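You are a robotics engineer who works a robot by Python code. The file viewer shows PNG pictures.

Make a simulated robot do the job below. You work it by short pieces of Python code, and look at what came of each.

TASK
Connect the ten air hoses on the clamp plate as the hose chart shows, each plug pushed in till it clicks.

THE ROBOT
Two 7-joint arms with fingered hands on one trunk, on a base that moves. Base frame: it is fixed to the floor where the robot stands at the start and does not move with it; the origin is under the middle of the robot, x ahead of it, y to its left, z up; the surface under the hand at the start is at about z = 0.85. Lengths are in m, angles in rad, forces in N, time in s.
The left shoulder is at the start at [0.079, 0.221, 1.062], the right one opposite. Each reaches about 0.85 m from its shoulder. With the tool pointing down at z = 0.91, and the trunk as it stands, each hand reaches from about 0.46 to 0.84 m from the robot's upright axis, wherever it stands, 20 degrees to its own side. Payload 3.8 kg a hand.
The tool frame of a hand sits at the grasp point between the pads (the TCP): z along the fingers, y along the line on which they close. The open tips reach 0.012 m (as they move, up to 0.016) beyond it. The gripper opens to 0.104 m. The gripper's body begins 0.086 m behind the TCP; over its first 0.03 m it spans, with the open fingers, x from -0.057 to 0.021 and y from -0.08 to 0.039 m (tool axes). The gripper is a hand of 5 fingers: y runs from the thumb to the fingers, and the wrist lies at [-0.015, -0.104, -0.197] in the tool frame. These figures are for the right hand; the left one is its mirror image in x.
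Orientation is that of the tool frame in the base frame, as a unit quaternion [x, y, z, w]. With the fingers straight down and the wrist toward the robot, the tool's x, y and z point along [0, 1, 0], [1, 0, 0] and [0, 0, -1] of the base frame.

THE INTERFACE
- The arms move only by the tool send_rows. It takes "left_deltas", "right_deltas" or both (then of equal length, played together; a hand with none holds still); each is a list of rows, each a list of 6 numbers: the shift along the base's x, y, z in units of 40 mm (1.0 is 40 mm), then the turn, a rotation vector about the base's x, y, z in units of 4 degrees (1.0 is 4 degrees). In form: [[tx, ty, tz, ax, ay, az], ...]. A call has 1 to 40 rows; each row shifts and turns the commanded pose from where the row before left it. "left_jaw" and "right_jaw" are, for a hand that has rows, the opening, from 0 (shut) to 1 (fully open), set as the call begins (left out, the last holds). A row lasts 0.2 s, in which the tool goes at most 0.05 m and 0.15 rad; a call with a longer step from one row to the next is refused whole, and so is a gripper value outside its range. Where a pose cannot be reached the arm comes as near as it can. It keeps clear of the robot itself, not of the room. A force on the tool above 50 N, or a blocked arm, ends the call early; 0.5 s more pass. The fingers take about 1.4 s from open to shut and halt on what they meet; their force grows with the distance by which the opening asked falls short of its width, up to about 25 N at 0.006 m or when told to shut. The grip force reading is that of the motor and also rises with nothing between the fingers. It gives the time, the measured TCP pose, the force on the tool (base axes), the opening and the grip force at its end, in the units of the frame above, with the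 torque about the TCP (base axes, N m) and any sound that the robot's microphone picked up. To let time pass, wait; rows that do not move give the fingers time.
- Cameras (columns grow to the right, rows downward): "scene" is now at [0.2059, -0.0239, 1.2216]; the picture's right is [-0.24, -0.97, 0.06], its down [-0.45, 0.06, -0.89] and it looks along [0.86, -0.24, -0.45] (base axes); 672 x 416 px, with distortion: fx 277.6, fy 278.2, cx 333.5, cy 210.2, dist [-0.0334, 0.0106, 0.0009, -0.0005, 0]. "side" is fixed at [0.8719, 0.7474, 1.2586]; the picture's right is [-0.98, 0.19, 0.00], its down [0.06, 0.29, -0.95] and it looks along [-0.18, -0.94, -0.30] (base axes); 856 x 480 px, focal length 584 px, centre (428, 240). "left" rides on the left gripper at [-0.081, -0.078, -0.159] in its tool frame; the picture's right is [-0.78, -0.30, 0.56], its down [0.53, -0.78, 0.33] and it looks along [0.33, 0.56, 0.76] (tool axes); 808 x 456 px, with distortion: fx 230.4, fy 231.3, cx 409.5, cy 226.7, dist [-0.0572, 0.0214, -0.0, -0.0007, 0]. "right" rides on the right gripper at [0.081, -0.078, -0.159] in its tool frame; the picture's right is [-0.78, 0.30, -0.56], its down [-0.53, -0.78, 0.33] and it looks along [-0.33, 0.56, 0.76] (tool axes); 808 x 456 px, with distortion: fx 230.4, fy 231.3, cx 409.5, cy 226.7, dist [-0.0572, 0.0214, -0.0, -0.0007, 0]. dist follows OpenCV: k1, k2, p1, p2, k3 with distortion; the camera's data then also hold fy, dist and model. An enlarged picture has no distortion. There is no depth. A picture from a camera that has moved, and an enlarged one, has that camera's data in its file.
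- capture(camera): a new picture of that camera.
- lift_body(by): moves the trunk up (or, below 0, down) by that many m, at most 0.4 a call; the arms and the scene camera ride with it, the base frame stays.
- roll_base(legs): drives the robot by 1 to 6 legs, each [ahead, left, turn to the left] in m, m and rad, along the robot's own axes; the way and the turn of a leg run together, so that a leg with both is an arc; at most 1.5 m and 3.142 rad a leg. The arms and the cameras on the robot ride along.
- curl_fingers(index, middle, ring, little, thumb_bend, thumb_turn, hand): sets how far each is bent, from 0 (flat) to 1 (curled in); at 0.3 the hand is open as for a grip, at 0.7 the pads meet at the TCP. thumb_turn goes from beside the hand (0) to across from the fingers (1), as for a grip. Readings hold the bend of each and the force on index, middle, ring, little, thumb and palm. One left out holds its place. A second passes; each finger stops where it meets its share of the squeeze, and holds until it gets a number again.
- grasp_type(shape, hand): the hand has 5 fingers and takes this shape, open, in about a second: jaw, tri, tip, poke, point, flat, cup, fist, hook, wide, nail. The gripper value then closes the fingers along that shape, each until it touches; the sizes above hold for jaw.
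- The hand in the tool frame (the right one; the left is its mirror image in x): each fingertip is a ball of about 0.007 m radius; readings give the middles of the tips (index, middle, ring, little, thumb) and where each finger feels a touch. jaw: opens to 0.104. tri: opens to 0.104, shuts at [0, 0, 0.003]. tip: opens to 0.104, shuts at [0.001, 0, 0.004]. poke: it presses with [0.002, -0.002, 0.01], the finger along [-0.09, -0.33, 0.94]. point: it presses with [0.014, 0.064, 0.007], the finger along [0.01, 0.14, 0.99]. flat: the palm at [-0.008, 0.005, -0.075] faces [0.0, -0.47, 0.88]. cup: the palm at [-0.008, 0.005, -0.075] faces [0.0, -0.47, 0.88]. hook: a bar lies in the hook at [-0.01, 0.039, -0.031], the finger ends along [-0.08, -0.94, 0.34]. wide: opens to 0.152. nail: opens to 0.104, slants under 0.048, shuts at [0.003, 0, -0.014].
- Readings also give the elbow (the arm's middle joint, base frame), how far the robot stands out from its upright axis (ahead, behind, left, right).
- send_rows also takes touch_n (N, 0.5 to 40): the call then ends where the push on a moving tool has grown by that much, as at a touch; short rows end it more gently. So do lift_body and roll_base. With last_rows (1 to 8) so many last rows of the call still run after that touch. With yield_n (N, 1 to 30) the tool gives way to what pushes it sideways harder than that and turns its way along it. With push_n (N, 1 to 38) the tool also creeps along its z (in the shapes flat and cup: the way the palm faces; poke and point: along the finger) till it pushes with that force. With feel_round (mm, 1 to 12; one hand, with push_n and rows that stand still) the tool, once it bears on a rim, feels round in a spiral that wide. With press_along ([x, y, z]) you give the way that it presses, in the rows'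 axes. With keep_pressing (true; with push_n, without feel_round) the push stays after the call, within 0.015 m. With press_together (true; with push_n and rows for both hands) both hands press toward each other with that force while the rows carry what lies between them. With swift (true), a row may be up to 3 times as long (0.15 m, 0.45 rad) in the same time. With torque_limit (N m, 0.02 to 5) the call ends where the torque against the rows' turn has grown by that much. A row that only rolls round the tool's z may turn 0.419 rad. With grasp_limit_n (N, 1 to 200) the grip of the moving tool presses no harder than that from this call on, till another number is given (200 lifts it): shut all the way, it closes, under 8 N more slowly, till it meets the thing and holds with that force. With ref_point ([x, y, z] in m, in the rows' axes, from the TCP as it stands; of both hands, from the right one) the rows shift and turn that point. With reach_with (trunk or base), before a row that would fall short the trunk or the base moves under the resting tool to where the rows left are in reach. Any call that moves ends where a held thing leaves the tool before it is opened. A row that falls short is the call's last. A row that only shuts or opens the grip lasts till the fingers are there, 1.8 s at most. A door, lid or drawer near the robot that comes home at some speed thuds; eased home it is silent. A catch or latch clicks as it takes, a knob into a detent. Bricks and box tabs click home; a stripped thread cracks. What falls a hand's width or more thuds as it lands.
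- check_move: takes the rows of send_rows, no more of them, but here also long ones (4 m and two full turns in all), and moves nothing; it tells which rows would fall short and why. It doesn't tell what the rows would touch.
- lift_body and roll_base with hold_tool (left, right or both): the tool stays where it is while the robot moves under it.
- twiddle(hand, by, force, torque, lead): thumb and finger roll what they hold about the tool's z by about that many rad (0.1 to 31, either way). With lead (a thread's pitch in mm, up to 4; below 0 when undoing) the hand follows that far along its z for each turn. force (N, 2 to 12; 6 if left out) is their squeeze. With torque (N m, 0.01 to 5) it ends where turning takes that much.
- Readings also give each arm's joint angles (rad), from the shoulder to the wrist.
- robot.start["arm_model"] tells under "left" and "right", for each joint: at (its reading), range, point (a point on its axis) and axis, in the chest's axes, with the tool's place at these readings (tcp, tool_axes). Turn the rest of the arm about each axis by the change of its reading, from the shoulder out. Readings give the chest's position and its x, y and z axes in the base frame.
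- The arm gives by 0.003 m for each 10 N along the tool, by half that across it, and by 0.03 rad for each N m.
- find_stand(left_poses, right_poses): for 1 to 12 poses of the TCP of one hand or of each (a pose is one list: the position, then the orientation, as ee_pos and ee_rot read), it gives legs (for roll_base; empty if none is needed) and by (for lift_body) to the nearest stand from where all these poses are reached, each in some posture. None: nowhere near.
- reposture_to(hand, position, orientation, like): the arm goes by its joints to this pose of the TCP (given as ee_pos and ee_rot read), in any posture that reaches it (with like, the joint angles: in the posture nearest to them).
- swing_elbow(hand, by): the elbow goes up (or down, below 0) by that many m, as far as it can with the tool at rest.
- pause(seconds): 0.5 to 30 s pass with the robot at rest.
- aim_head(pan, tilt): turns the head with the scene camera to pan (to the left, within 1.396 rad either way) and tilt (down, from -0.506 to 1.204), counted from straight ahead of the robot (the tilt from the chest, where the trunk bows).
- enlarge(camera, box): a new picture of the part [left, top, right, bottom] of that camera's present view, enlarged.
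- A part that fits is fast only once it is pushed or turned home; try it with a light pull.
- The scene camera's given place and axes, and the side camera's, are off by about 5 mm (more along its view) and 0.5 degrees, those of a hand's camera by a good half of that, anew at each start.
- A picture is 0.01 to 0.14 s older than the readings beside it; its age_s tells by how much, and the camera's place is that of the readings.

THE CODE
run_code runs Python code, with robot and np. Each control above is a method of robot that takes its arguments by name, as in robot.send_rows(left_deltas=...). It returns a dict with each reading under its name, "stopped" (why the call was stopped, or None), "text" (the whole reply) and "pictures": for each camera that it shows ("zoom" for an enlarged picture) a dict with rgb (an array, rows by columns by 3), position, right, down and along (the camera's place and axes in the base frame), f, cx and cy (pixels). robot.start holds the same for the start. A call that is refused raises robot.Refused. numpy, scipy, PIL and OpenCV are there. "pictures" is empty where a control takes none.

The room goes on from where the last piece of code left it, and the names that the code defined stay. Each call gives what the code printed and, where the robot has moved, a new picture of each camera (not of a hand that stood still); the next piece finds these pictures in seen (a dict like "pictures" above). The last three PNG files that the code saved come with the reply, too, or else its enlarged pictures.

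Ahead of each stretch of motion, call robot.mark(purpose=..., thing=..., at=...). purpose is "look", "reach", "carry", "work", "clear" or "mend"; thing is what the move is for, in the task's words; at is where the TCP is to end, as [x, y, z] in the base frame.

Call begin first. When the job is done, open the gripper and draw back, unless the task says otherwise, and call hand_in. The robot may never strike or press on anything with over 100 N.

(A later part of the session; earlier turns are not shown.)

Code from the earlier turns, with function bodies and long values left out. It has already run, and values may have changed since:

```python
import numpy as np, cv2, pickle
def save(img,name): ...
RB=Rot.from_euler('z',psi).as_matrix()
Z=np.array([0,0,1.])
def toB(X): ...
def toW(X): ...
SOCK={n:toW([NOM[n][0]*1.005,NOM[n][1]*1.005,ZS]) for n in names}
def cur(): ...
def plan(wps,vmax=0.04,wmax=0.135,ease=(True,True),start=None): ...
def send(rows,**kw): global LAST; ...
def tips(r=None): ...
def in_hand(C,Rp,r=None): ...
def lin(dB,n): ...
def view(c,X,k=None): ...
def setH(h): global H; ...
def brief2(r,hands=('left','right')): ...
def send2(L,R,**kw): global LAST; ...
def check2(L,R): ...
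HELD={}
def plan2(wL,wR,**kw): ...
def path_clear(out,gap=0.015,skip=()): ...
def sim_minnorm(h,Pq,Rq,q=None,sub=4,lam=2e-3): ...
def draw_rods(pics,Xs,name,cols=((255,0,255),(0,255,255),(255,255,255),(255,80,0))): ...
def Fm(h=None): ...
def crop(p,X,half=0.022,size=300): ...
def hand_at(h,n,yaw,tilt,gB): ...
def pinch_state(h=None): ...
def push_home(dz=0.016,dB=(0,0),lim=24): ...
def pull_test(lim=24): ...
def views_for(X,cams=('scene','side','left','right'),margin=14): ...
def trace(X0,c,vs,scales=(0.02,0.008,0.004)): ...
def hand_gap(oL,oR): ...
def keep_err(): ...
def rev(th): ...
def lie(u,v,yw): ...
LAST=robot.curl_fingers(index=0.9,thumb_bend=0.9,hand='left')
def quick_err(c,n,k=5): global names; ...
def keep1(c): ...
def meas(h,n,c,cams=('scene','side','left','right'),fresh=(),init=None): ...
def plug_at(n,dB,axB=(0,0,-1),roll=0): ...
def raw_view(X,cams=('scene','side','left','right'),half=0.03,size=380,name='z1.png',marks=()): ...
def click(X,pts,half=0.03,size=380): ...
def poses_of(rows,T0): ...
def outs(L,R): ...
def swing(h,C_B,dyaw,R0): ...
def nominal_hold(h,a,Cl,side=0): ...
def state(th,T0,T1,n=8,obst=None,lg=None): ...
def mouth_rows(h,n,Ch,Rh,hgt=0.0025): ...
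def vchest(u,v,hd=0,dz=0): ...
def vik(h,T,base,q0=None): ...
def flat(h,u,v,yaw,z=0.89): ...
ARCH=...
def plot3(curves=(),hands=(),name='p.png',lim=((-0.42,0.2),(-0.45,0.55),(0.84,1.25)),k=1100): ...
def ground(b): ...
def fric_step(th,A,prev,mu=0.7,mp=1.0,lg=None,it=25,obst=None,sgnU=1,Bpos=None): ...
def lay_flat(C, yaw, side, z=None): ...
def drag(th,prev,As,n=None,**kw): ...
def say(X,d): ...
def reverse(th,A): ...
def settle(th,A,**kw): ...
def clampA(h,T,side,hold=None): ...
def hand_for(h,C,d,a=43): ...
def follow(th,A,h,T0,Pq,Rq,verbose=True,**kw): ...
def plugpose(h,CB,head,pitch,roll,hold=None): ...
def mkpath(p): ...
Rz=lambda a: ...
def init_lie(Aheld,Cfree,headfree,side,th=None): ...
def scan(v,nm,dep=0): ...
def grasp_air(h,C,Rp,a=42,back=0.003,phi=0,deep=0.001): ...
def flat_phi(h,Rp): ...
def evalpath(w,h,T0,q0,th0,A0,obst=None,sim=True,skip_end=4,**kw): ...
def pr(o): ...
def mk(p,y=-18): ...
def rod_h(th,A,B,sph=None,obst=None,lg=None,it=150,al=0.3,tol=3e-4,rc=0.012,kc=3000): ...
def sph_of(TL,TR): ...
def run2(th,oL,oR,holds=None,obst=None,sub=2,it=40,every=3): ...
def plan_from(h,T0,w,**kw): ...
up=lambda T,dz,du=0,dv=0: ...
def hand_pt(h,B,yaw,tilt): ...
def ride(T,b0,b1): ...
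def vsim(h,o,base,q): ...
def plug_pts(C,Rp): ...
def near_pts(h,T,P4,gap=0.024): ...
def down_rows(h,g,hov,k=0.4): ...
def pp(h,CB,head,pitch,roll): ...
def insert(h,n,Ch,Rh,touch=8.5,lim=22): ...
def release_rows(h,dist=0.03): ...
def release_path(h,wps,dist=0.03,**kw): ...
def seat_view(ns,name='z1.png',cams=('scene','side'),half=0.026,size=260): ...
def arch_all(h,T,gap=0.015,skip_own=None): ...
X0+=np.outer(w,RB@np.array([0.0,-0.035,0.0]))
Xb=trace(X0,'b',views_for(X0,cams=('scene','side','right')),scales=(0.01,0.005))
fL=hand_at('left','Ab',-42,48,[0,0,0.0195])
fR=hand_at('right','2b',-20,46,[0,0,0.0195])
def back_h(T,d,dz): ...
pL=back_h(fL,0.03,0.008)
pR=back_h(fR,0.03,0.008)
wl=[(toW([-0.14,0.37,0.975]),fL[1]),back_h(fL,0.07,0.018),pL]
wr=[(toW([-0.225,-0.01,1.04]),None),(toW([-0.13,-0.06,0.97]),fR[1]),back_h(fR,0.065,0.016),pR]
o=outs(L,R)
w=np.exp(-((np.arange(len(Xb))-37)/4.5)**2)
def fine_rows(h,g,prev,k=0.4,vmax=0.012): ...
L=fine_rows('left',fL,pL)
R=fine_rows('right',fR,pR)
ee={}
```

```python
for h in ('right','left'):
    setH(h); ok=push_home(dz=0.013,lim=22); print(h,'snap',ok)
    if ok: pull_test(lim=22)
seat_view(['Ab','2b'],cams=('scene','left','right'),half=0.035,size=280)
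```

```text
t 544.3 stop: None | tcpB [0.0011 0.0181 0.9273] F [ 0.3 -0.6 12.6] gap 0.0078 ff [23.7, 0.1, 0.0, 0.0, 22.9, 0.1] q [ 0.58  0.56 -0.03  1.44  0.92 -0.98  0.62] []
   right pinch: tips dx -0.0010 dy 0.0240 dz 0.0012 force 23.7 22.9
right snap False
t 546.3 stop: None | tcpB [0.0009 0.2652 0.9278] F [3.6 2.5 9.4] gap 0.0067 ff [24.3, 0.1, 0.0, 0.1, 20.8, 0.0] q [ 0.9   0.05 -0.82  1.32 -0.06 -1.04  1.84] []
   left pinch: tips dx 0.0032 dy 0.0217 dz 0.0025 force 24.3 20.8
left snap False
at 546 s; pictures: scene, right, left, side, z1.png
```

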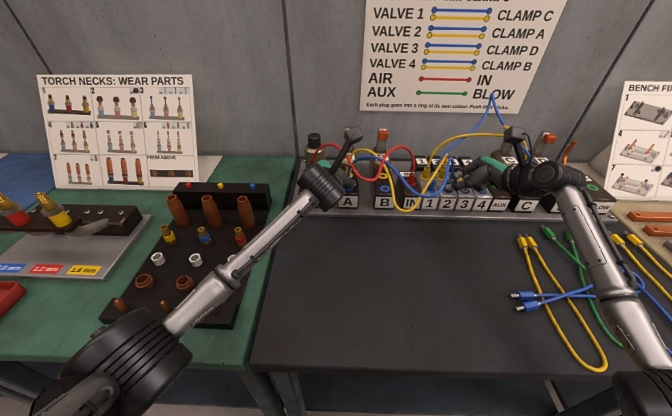

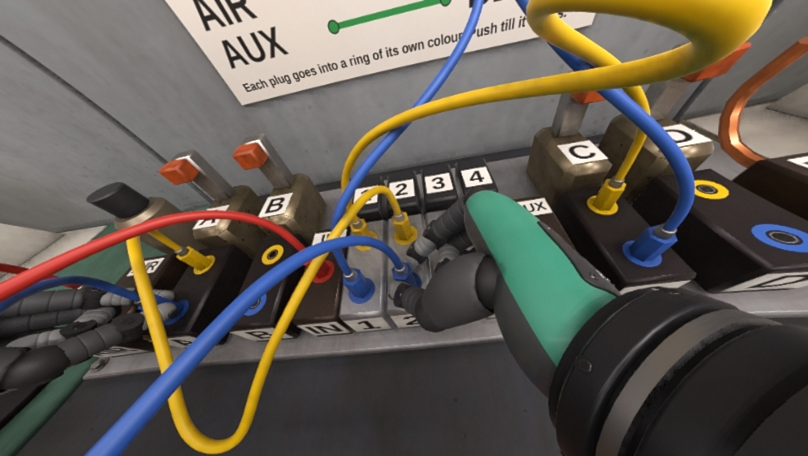

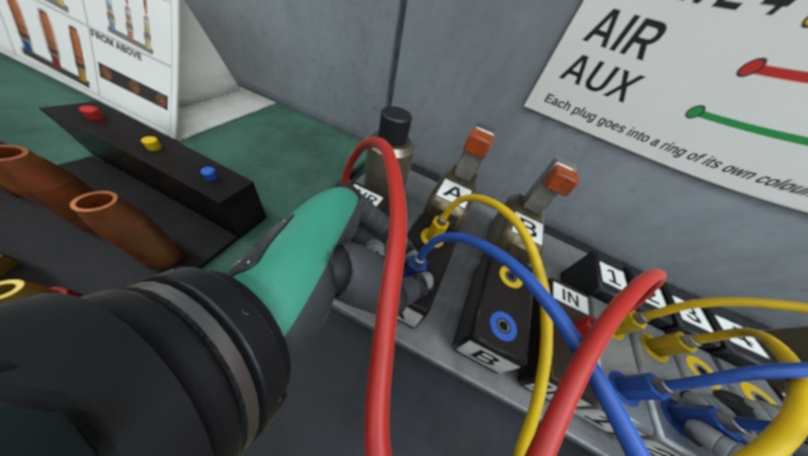

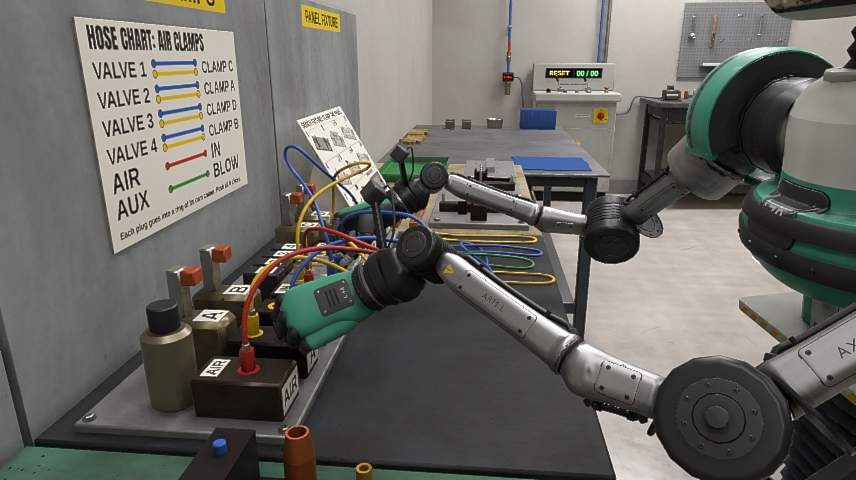

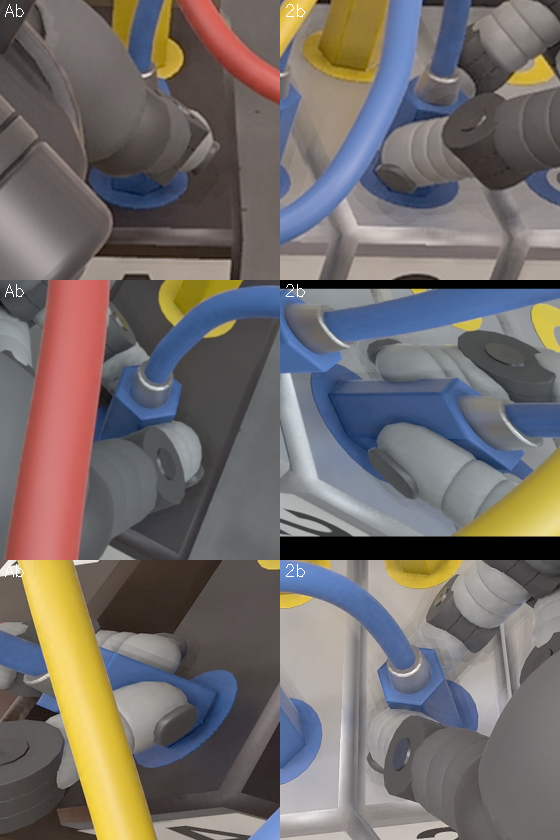

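```python
print([l for l in LAST['text'].split('\n') if 'heard' in l or 'stop' in l]); brief2(LAST)
def foot_view(items,name='z1.png',half=0.016,size=320):
    t=[]
    for n,c in items:
        X=SOCK[n]+Z*0.004; z=view(c,X,k=6); im=np.ascontiguousarray(crop(z,X,half,size)); cv2.putText(im,n+' '+c,(4,16),0,0.55,(255,255,255),1); t.append(im)
    while len(t)%4: t.append(np.zeros_like(t[0]))
    save(np.vstack([np.hstack(t[i:i+4]) for i in range(0,len(t),4)]),name)
foot_view([('2b','left'),('1b','left'),('2b','scene'),('1b','scene'),('Ab','right'),('Ay','right'),('Ab','scene'),('Ay','scene')])
```

```text
['stops so far: 1, the hardest at 54 N']
t 546.3 stop: None []
   L [0.0009 0.2652 0.9278] F [3.6 2.5 9.4] gap 0.0067 ff [24.3, 0.1, 0.0, 0.1, 20.8, 0.0] q [ 0.9   0.05 -0.82  1.32 -0.06 -1.04  1.84] elb [-0.44  0.51  0.98]
   R [0.0009 0.0183 0.9275] F [ 3.5 -0.9 11.5] gap 0.0078 ff [24.4, 0.1, 0.0, 0.0, 21.1, 0.0] q [ 0.58  0.56 -0.03  1.44  0.92 -0.98  0.62] elb [-0.47 -0.09  0.97]
at 546 s; pictures: z1.png
```

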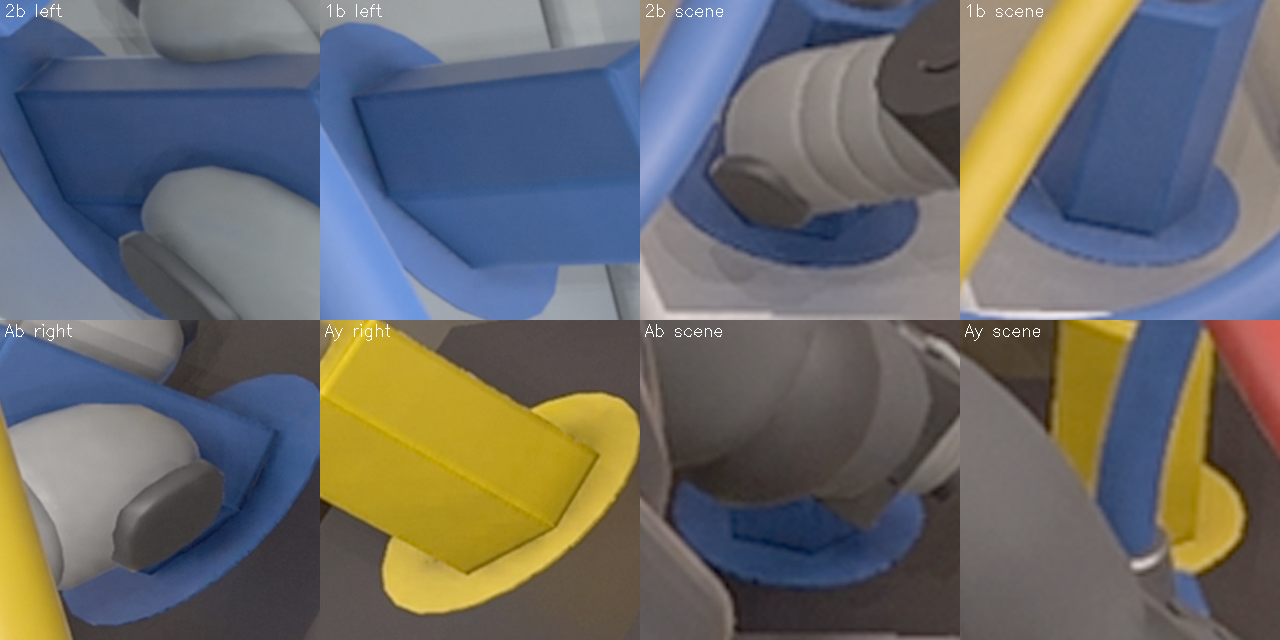

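```python
for h in ('right','left'):
    setH(h); F=Fm(); z0=cur()[0][2]; dz=(F[2]+6)/1500+0.003
    send(lin([F[0]/3000,F[1]/3000,dz],5)+[[0]*6]*2,jaw=0.0,grasp_limit_n=22); print('  pull',Fm().round(1),'rise',round(cur()[0][2]-z0,4)); pinch_state()
foot_view([('2b','left'),('1b','left'),('2b','scene'),('1b','scene'),('Ab','right'),('Ay','right'),('Ab','scene'),('Ay','scene')])
```

```text
t 547.8 stop: None | tcpB [0.0003 0.0194 0.9297] F [-1.5  0.8 -6.4] gap 0.0077 ff [18.1, 0.1, 0.0, 0.0, 20.1, 0.1] q [ 0.59  0.57 -0.04  1.44  0.91 -1.01  0.64] []
  pull [-1.5  0.8 -6.4] rise 0.0022
   right pinch: tips dx 0.0028 dy 0.0240 dz 0.0021 force 18.1 20.1
t 550.4 stop: None | tcpB [0.0023 0.2649 0.9315] F [-0.1 -1.1  0.1] gap 0.0091 ff [9.3, 0.0, 0.0, 0.0, 9.0, 0.0] q [ 0.91  0.05 -0.81  1.33 -0.04 -1.07  1.82] []
  pull [-0.1 -1.1  0.1] rise 0.0058
   left pinch: tips dx -0.0040 dy 0.0238 dz 0.0012 force 9.3 9.0
at 550 s; pictures: scene, right, left, side, z1.png
```

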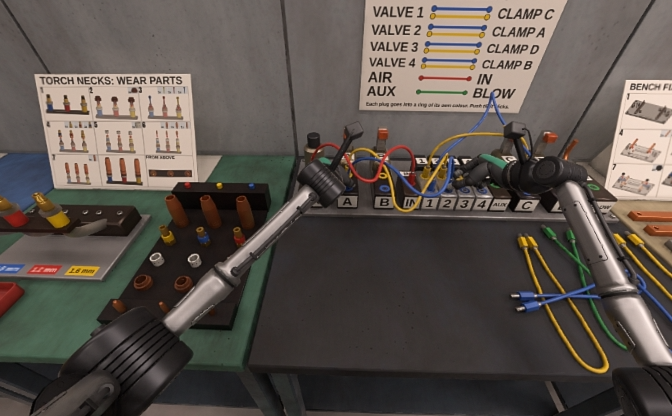

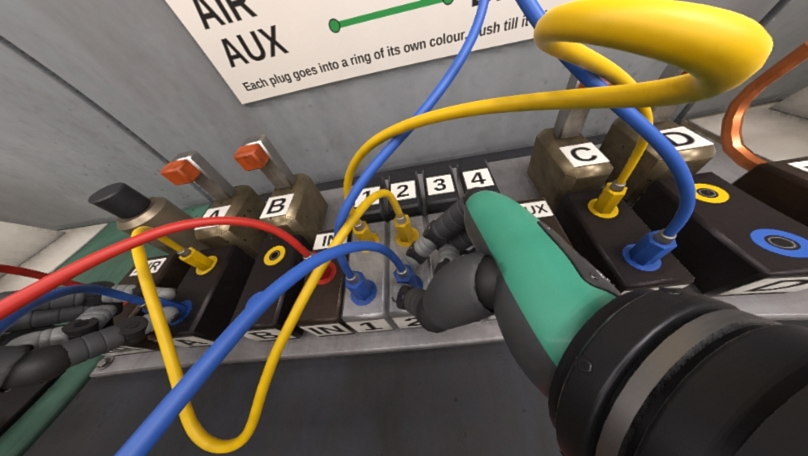

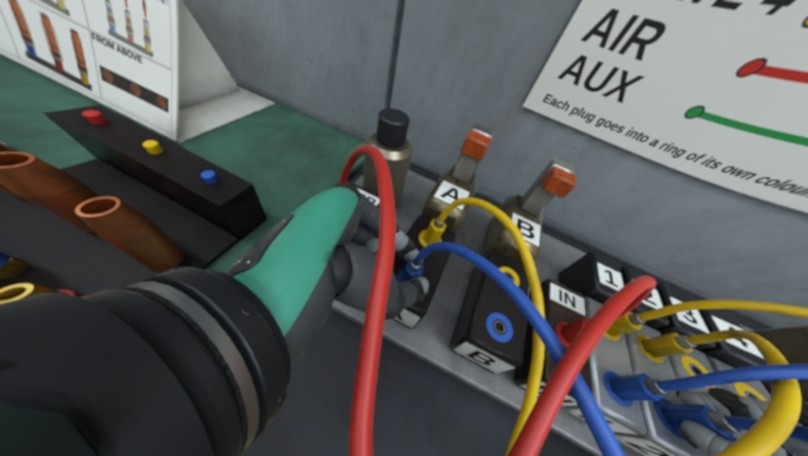

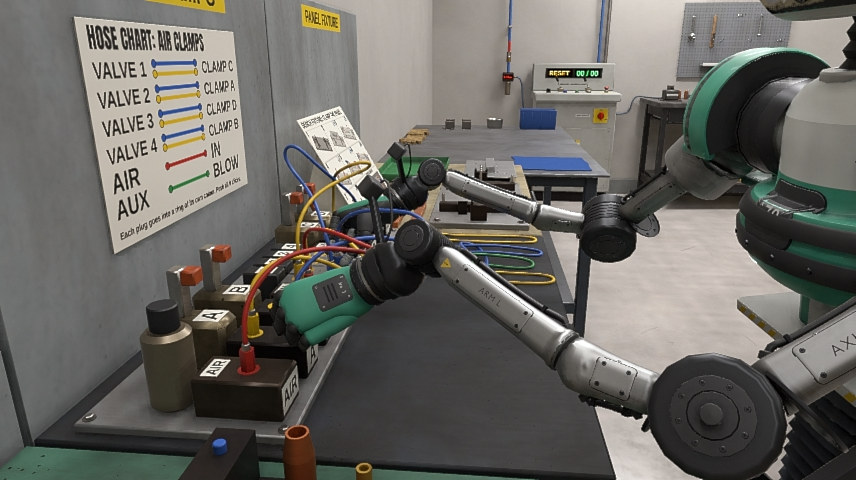

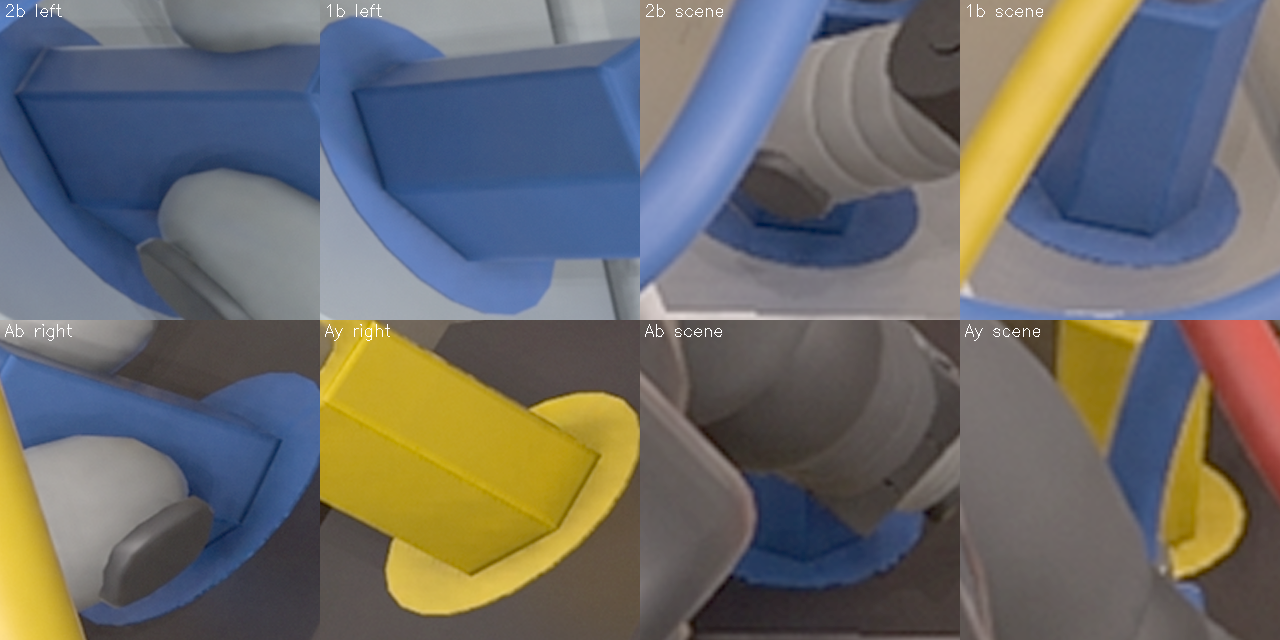

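```python
setH('left'); z0=cur()[0][2]
send(lin([0,0,0.0075],5)+[[0]*6]*2,jaw=0.0,grasp_limit_n=24,touch_n=8); print('  pull',Fm().round(1),'rise',round(cur()[0][2]-z0,4)); pinch_state(); print('right',Fm('right').round(1))
foot_view([('2b','left'),('1b','left'),('2b','scene'),('1b','scene'),('Ab','right'),('Ay','right'),('Ab','scene'),('Ay','scene')])
```

```text
t 551.9 stop: stopped in row 5 (left hand): the force on the tool changed by as much as was asked; the commanded pose now lies on the row's line, as far along as the tool got | tcpB [0.0015 0.2639 0.9329] F [ 0.2 -2.9 -2.1] gap 0.0056 ff [21.0, 0.0, 0.1, 0.0, 22.4, 0.0] q [ 0.92  0.06 -0.82  1.33 -0.03 -1.07  1.83] []
  pull [ 0.2 -2.9 -2.1] rise 0.0014
   left pinch: tips dx -0.0030 dy 0.0229 dz 0.0011 force 21.0 22.4
right [-4.4 -0.   0.2]
at 552 s; pictures: scene, left, side, z1.png
```

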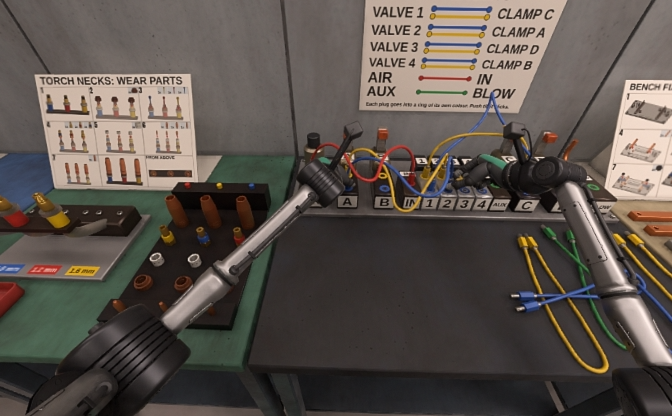

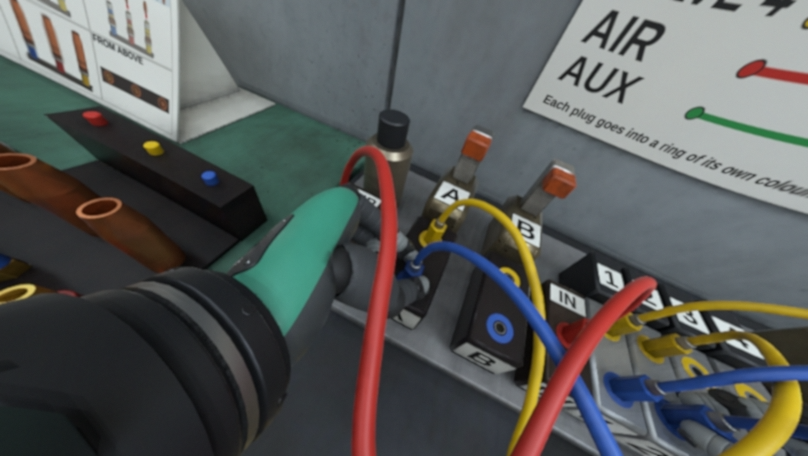

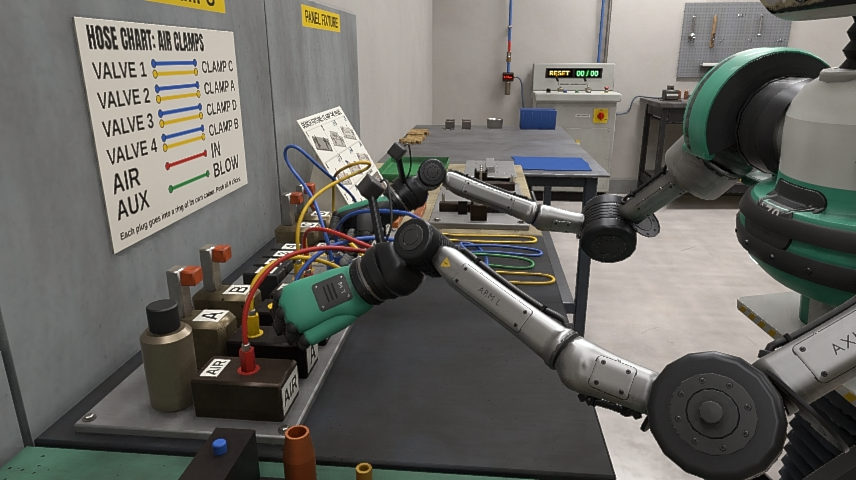

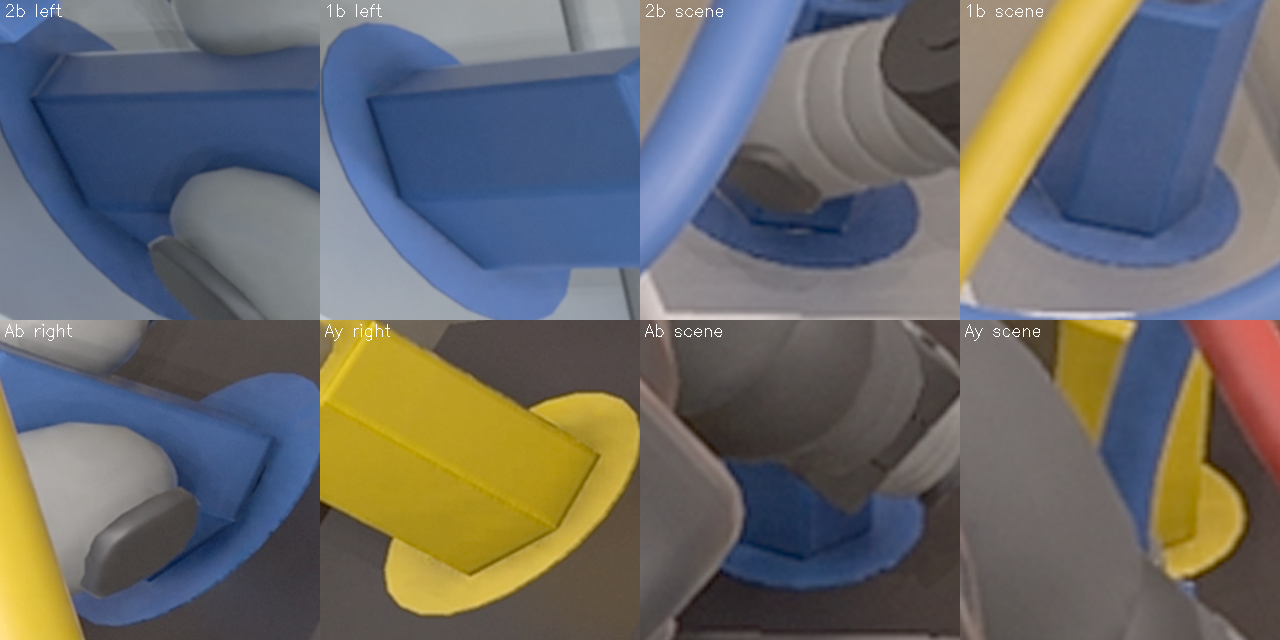

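```python
setH('right'); F=Fm(); z0=cur()[0][2]
send(lin([F[0]/3000,F[1]/3000,0.012],8)+[[0]*6]*2,jaw=0.0,grasp_limit_n=24,touch_n=10); print('  pull',Fm().round(1),'rise',round(cur()[0][2]-z0,4)); pinch_state(); print('left',Fm('left').round(1))
foot_view([('2b','left'),('1b','left'),('2b','scene'),('1b','scene'),('Ab','right'),('Ay','right'),('Ab','scene'),('Ay','scene')])
```

```text
t 553.7 stop: stopped in row 6 (right hand): the force on the tool changed by as much as was asked; the commanded pose now lies on the row's line, as far along as the tool got | tcpB [0.0009 0.0194 0.9368] F [-0.7 -0.2  2.5] gap 0.0077 ff [22.1, 0.0, 0.0, 0.1, 22.1, 0.1] q [ 0.6   0.57 -0.03  1.46  0.91 -1.01  0.65] []
  pull [-0.7 -0.2  2.5] rise 0.0062
   right pinch: tips dx -0.0002 dy 0.0241 dz 0.0009 force 22.1 22.1
left [ 0.3 -2.1  0.2]
at 554 s; pictures: scene, right, side, z1.png
```

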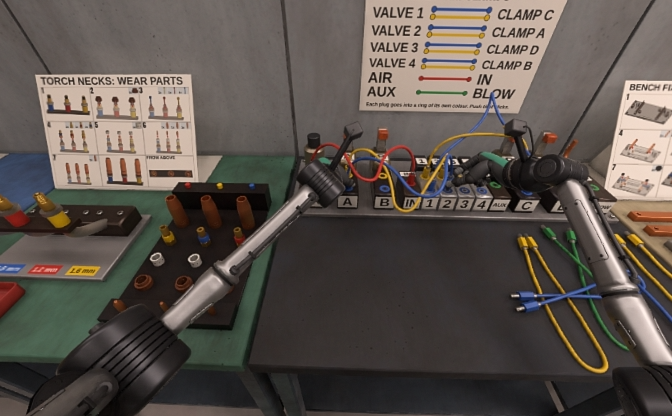

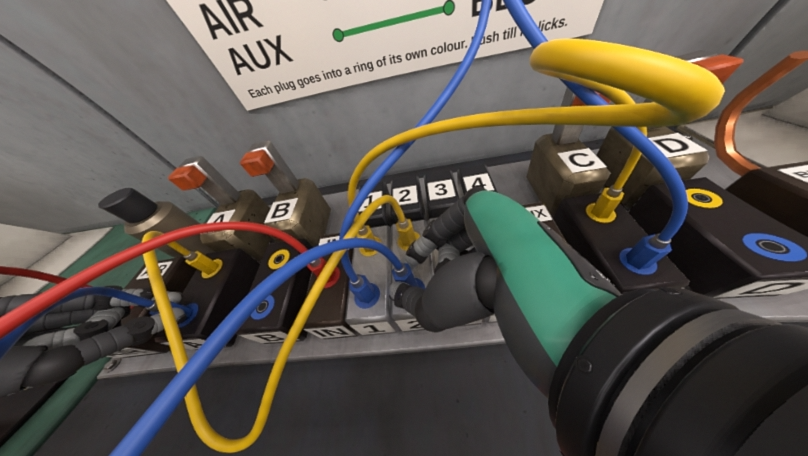

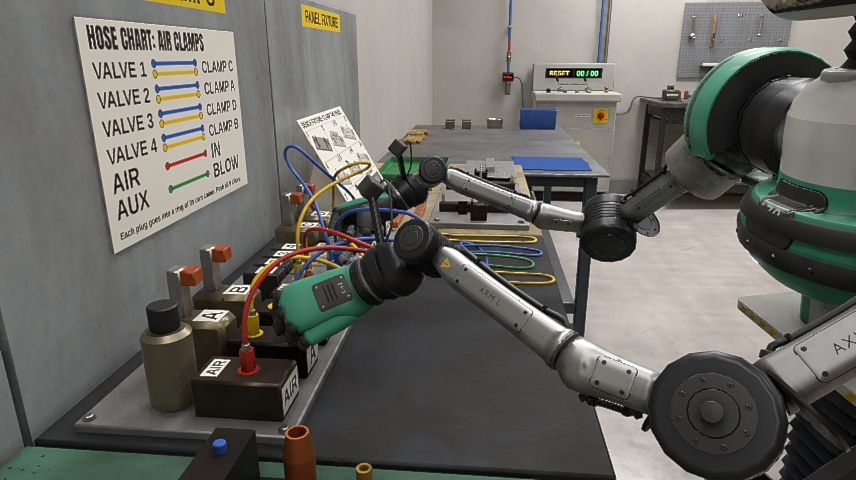

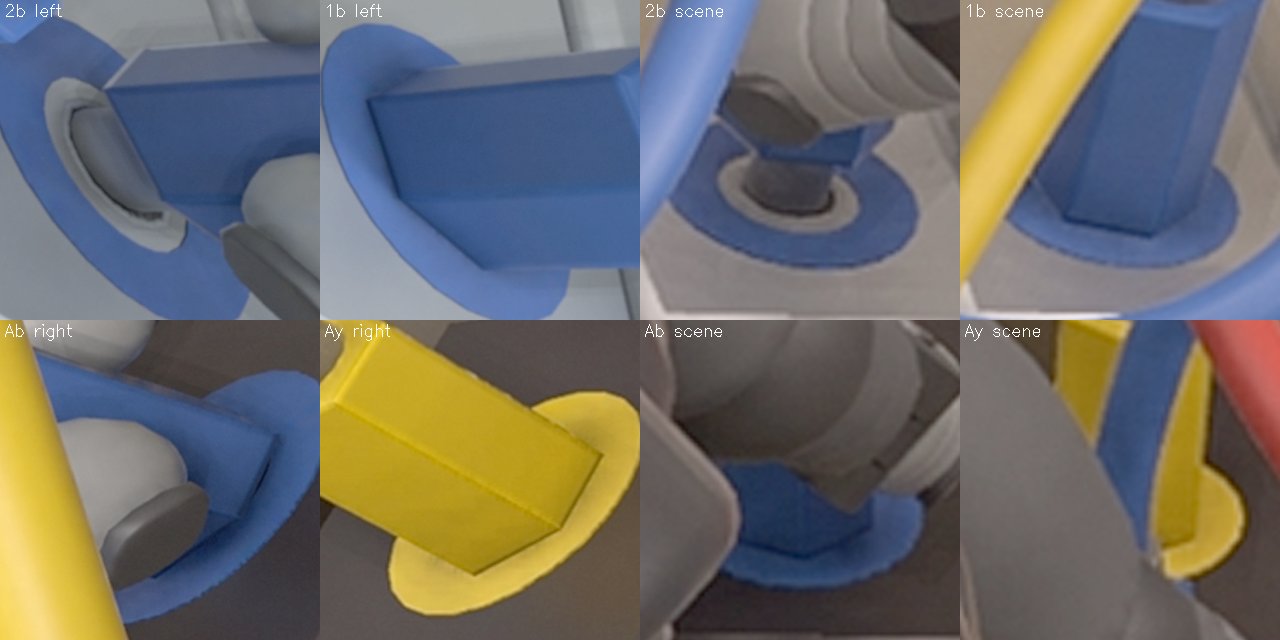

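```python
setH('right'); ok=push_home(dz=0.017,lim=22); print('snap',ok)
foot_view([('2b','left'),('1b','left'),('2b','scene'),('1b','scene')])
```

```text
t 555.9 stop: None | tcpB [0.0014 0.0187 0.9276] F [-0.4 -0.6 13.4] gap 0.0076 ff [20.9, 0.1, 0.1, 0.1, 22.1, 0.0] q [ 0.58  0.56 -0.03  1.44  0.92 -0.98  0.62] []
   right pinch: tips dx -0.0023 dy 0.0230 dz 0.0012 force 20.9 22.1
snap False
at 556 s; pictures: scene, right, side, z1.png
```

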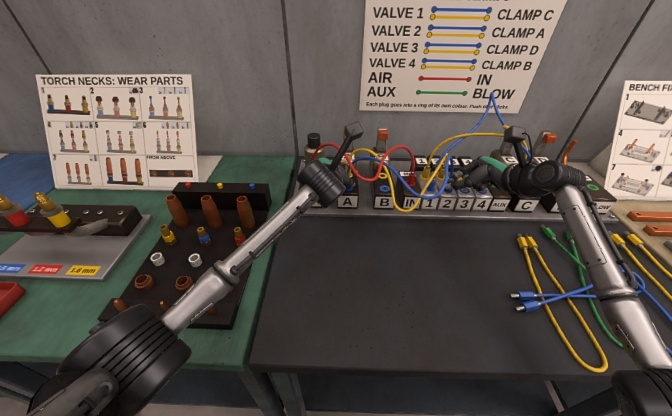

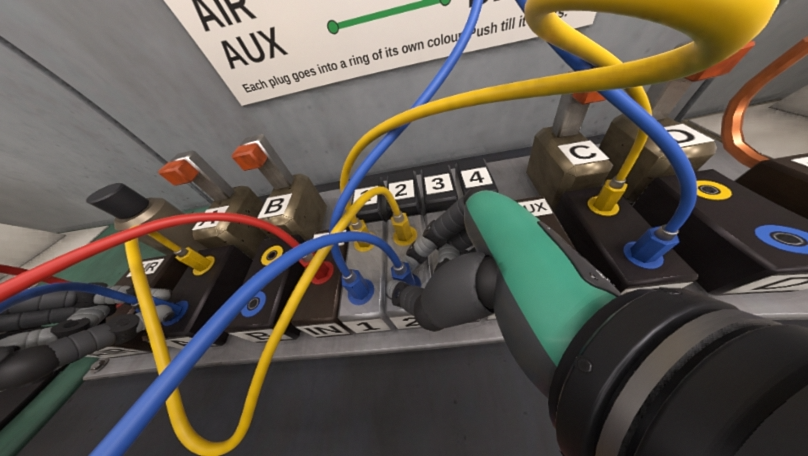

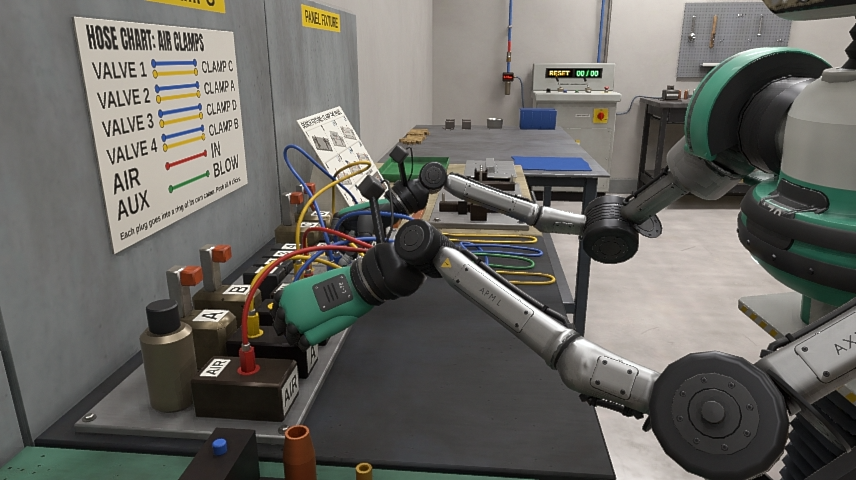

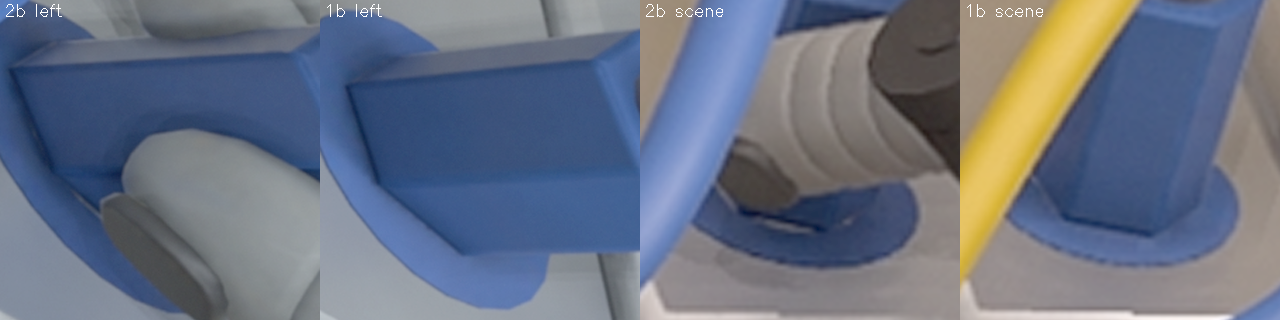

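```python
setH('right'); F=Fm(); r=send(lin([F[0]/3000-0.0005,F[1]/3000-0.0005,-0.006],4)+[[0]*6]*2,jaw=0.0,grasp_limit_n=25,touch_n=9); pinch_state()
foot_view([('2b','left'),('1b','left'),('2b','scene'),('1b','scene')])
```

```text
t 557.2 stop: None | tcpB [0.0008 0.0167 0.9269] F [ 0.6  0.  17.6] gap 0.0077 ff [26.4, 0.1, 0.0, 0.0, 25.7, 0.2] q [ 0.57  0.56 -0.02  1.44  0.93 -0.97  0.61] []
   right pinch: tips dx -0.0009 dy 0.0219 dz 0.0011 force 26.4 25.7
at 557 s; pictures: scene, side, z1.png
```

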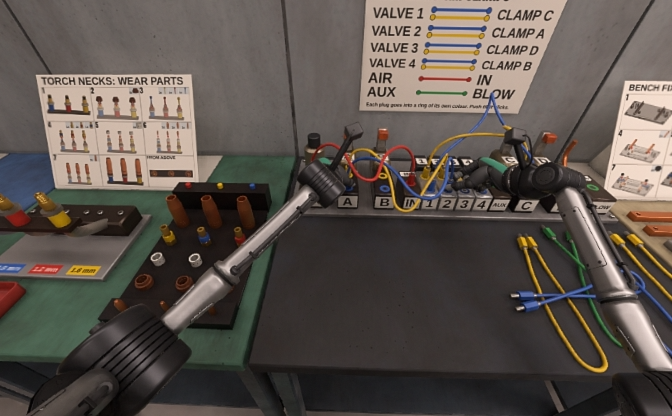

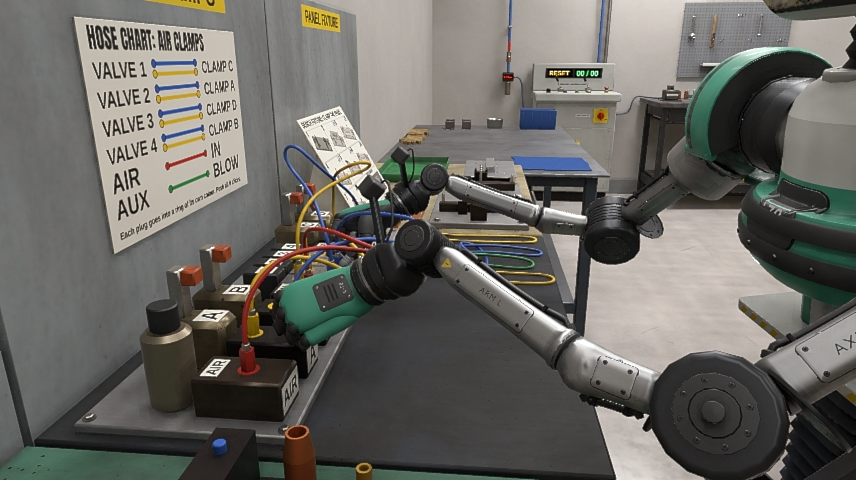

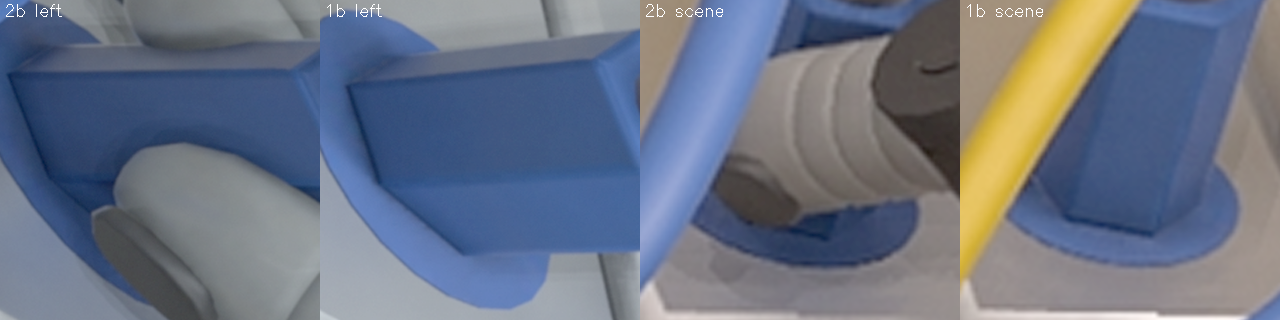

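```python
setH('right'); F=Fm(); send(lin([0,0.001,0.0305],10)+[[0]*6]*2,jaw=0.0,grasp_limit_n=24); pinch_state()
keep_err(); Ch,Rh=plug_at('2b',[0,0,0.002]); HELD['right']=in_hand(Ch,Rh)
ChR,RhR,off=meas('right','2b','b',cams=('scene','left','right'),fresh=('left',))
foot_view([('2b','left'),('2b','right'),('2b','scene'),('2b','side')],half=0.02)
```

```text
t 559.8 stop: None | tcpB [0.001  0.0211 0.9358] F [ -2.9   1.5 -11.1] gap 0.0069 ff [19.3, 0.0, 0.0, 0.1, 22.8, 0.0] q [ 0.6   0.57 -0.04  1.46  0.91 -1.03  0.66] []
   right pinch: tips dx 0.0090 dy 0.0210 dz 0.0023 force 19.3 22.8
held: Cl [ 0.0016 -0.0018 -0.0049] a 28.9 side 9.3 axisB [ 0.2413  0.2209 -0.945 ] tipB [0.0053 0.0256 0.9139] grip at 0.0080 [12, 29, 19] [ 0.   0.  -0.1  0.2 -0.1 -0.5] 0.98
  off [0.0053 0.0046 0.0032] tilt 19.1
at 560 s; pictures: scene, right, side, right.png, z1.png
```

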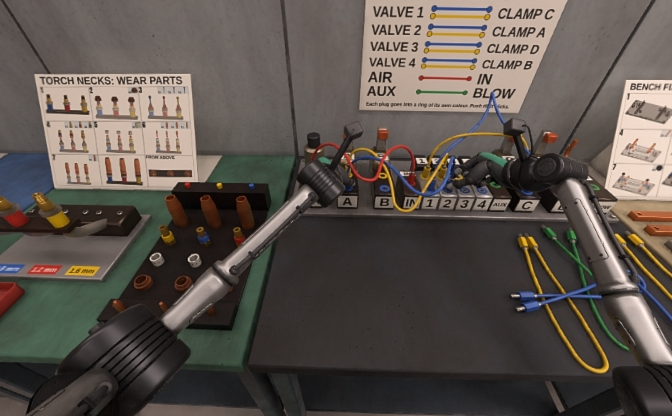

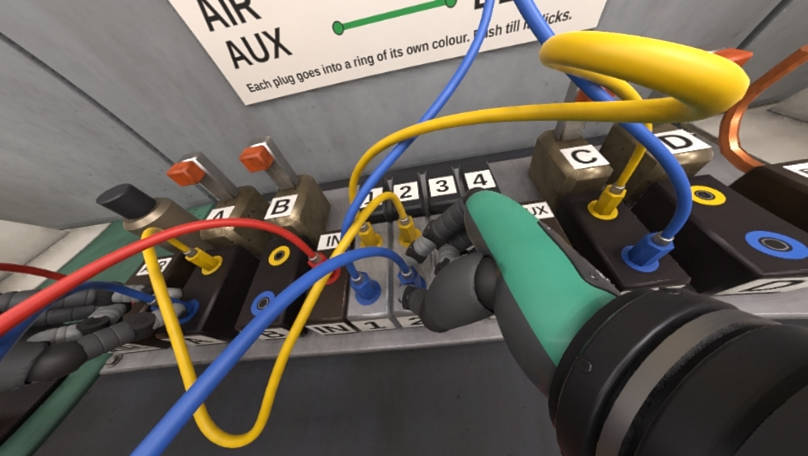

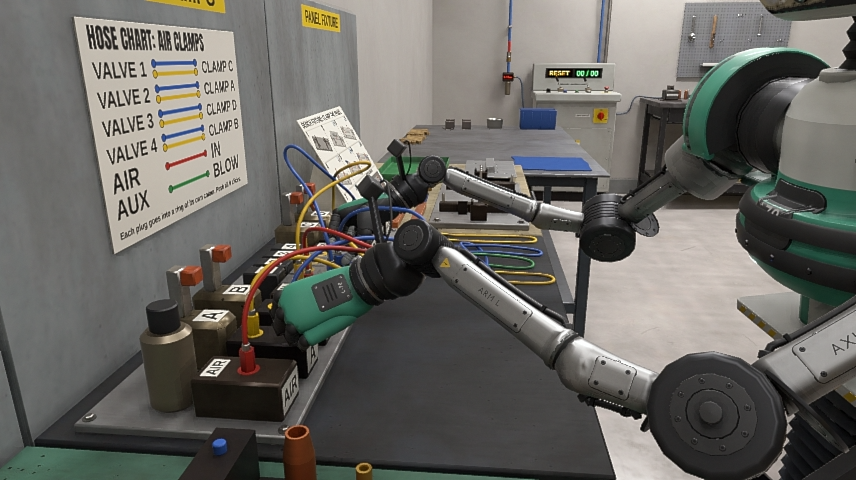

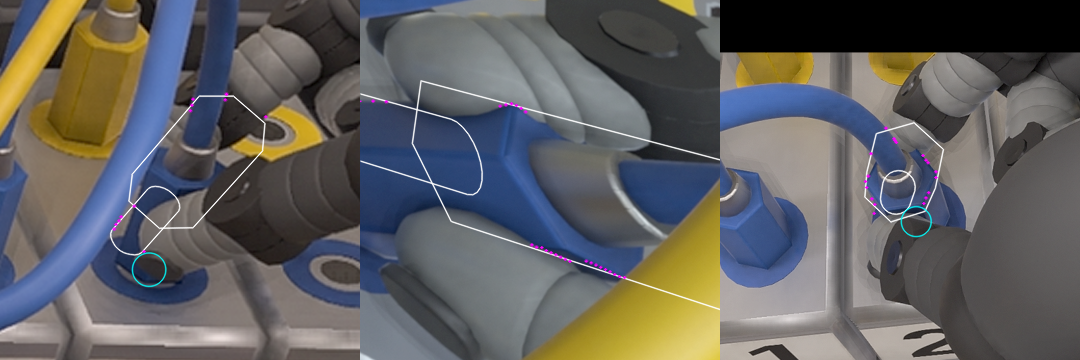

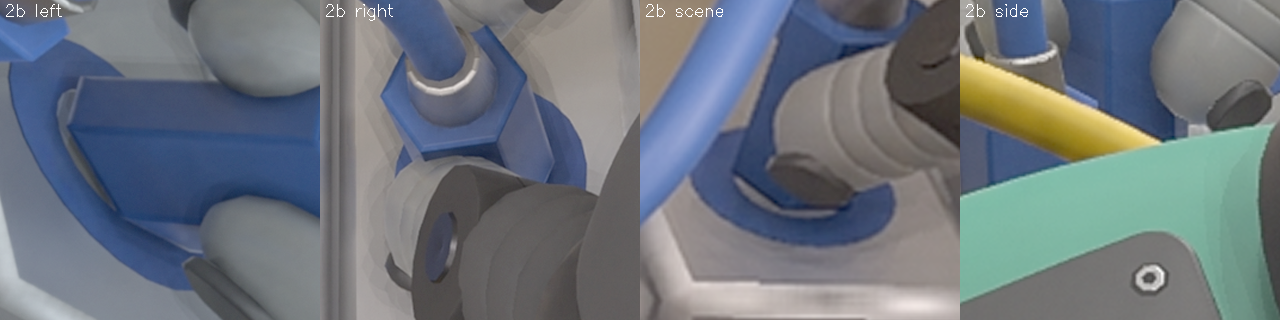

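```python
setH('right'); F=Fm(); send(lin([F[0]/1800,F[1]/1500,0],2)+[[0]*6]*4,jaw=0.0,grasp_limit_n=200); pinch_state(); print(LAST['right_ft_torque'],LAST.get('right_touch'))
foot_view([('2b','left'),('2b','right'),('2b','scene'),('2b','side')],half=0.024)
```

```text
t 561.1 stop: None | tcpB [0.0004 0.0205 0.9429] F [0.1 0.7 0.5] gap 0.0067 ff [25.5, 0.1, 0.0, 0.0, 23.5, 0.0] q [ 0.59  0.58 -0.03  1.48  0.91 -1.03  0.66] ['heard: pop']
   right pinch: tips dx 0.0043 dy 0.0224 dz 0.0023 force 25.5 23.5
[-0.02, -0.08, -0.03] [[0.0011, 0.004, 0.0036], None, None, None, [-0.0017, -0.0112, 0.0032]]
at 561 s; pictures: scene, right, side, z1.png
```

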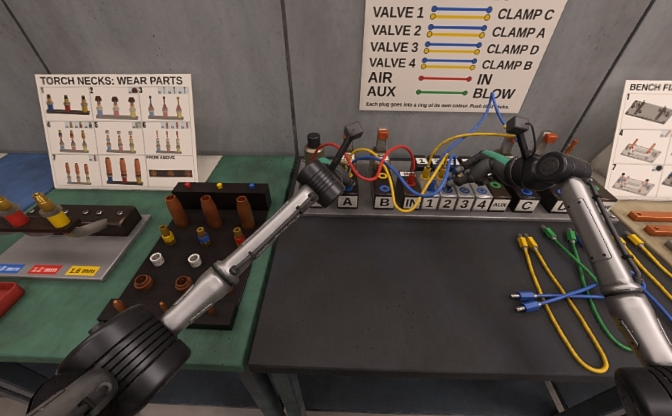

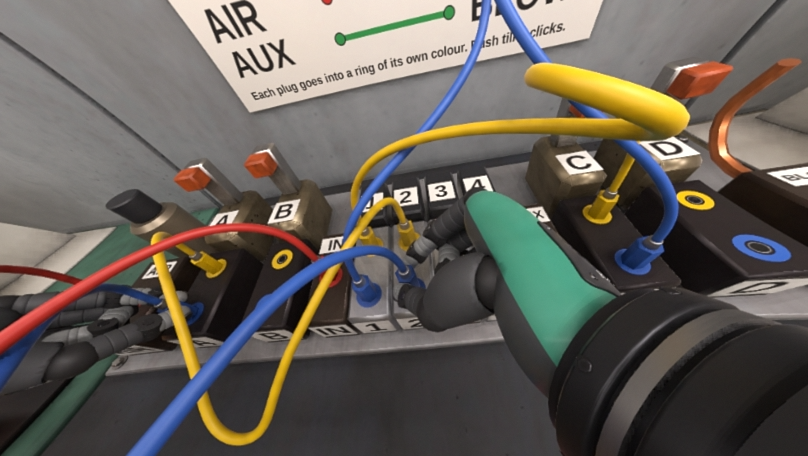

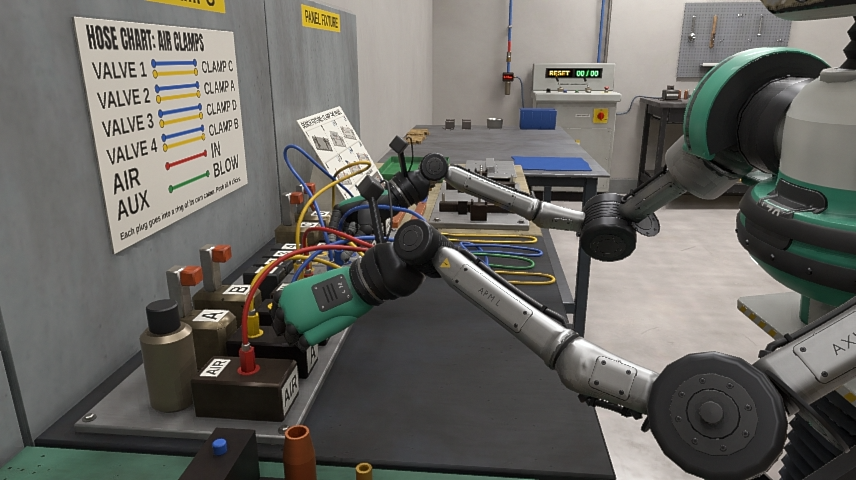

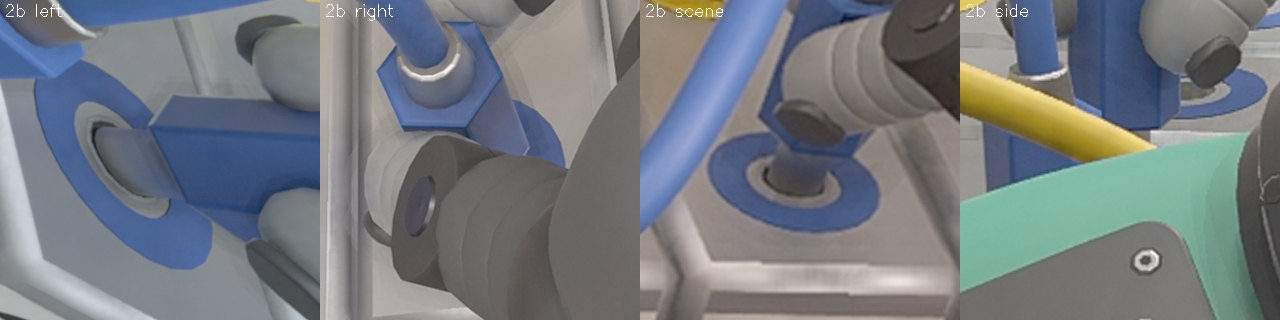

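```python
setH('right'); F=Fm()
send(lin([F[0]/3000,F[1]/3000+0.0005,-0.0045],3)+[[0]*6],jaw=0.0,grasp_limit_n=24,touch_n=8.5); pinch_state()
ok='snap' in LAST['text'] or push_home(dz=0.017,lim=24); print('snap',ok)
foot_view([('2b','left'),('1b','left'),('2b','scene'),('1b','scene')])
```

```text
t 562.2 stop: None | tcpB [0.0001 0.0201 0.9395] F [ 4.  -1.4  5. ] gap 0.0072 ff [25.5, 0.0, 0.1, 0.0, 21.6, 0.0] q [ 0.59  0.57 -0.03  1.47  0.91 -1.02  0.65] []
   right pinch: tips dx 0.0000 dy 0.0225 dz 0.0016 force 25.5 21.6
t 564.2 stop: None | tcpB [0.0015 0.018  0.9309] F [ 1.6 -3.2 14.6] gap 0.0075 ff [26.0, 0.0, 0.0, 0.0, 23.7, 0.0] q [ 0.58  0.56 -0.03  1.45  0.92 -0.98  0.63] []
   right pinch: tips dx -0.0049 dy 0.0232 dz 0.0027 force 26.0 23.7
snap False
at 564 s; pictures: scene, right, side, z1.png
```

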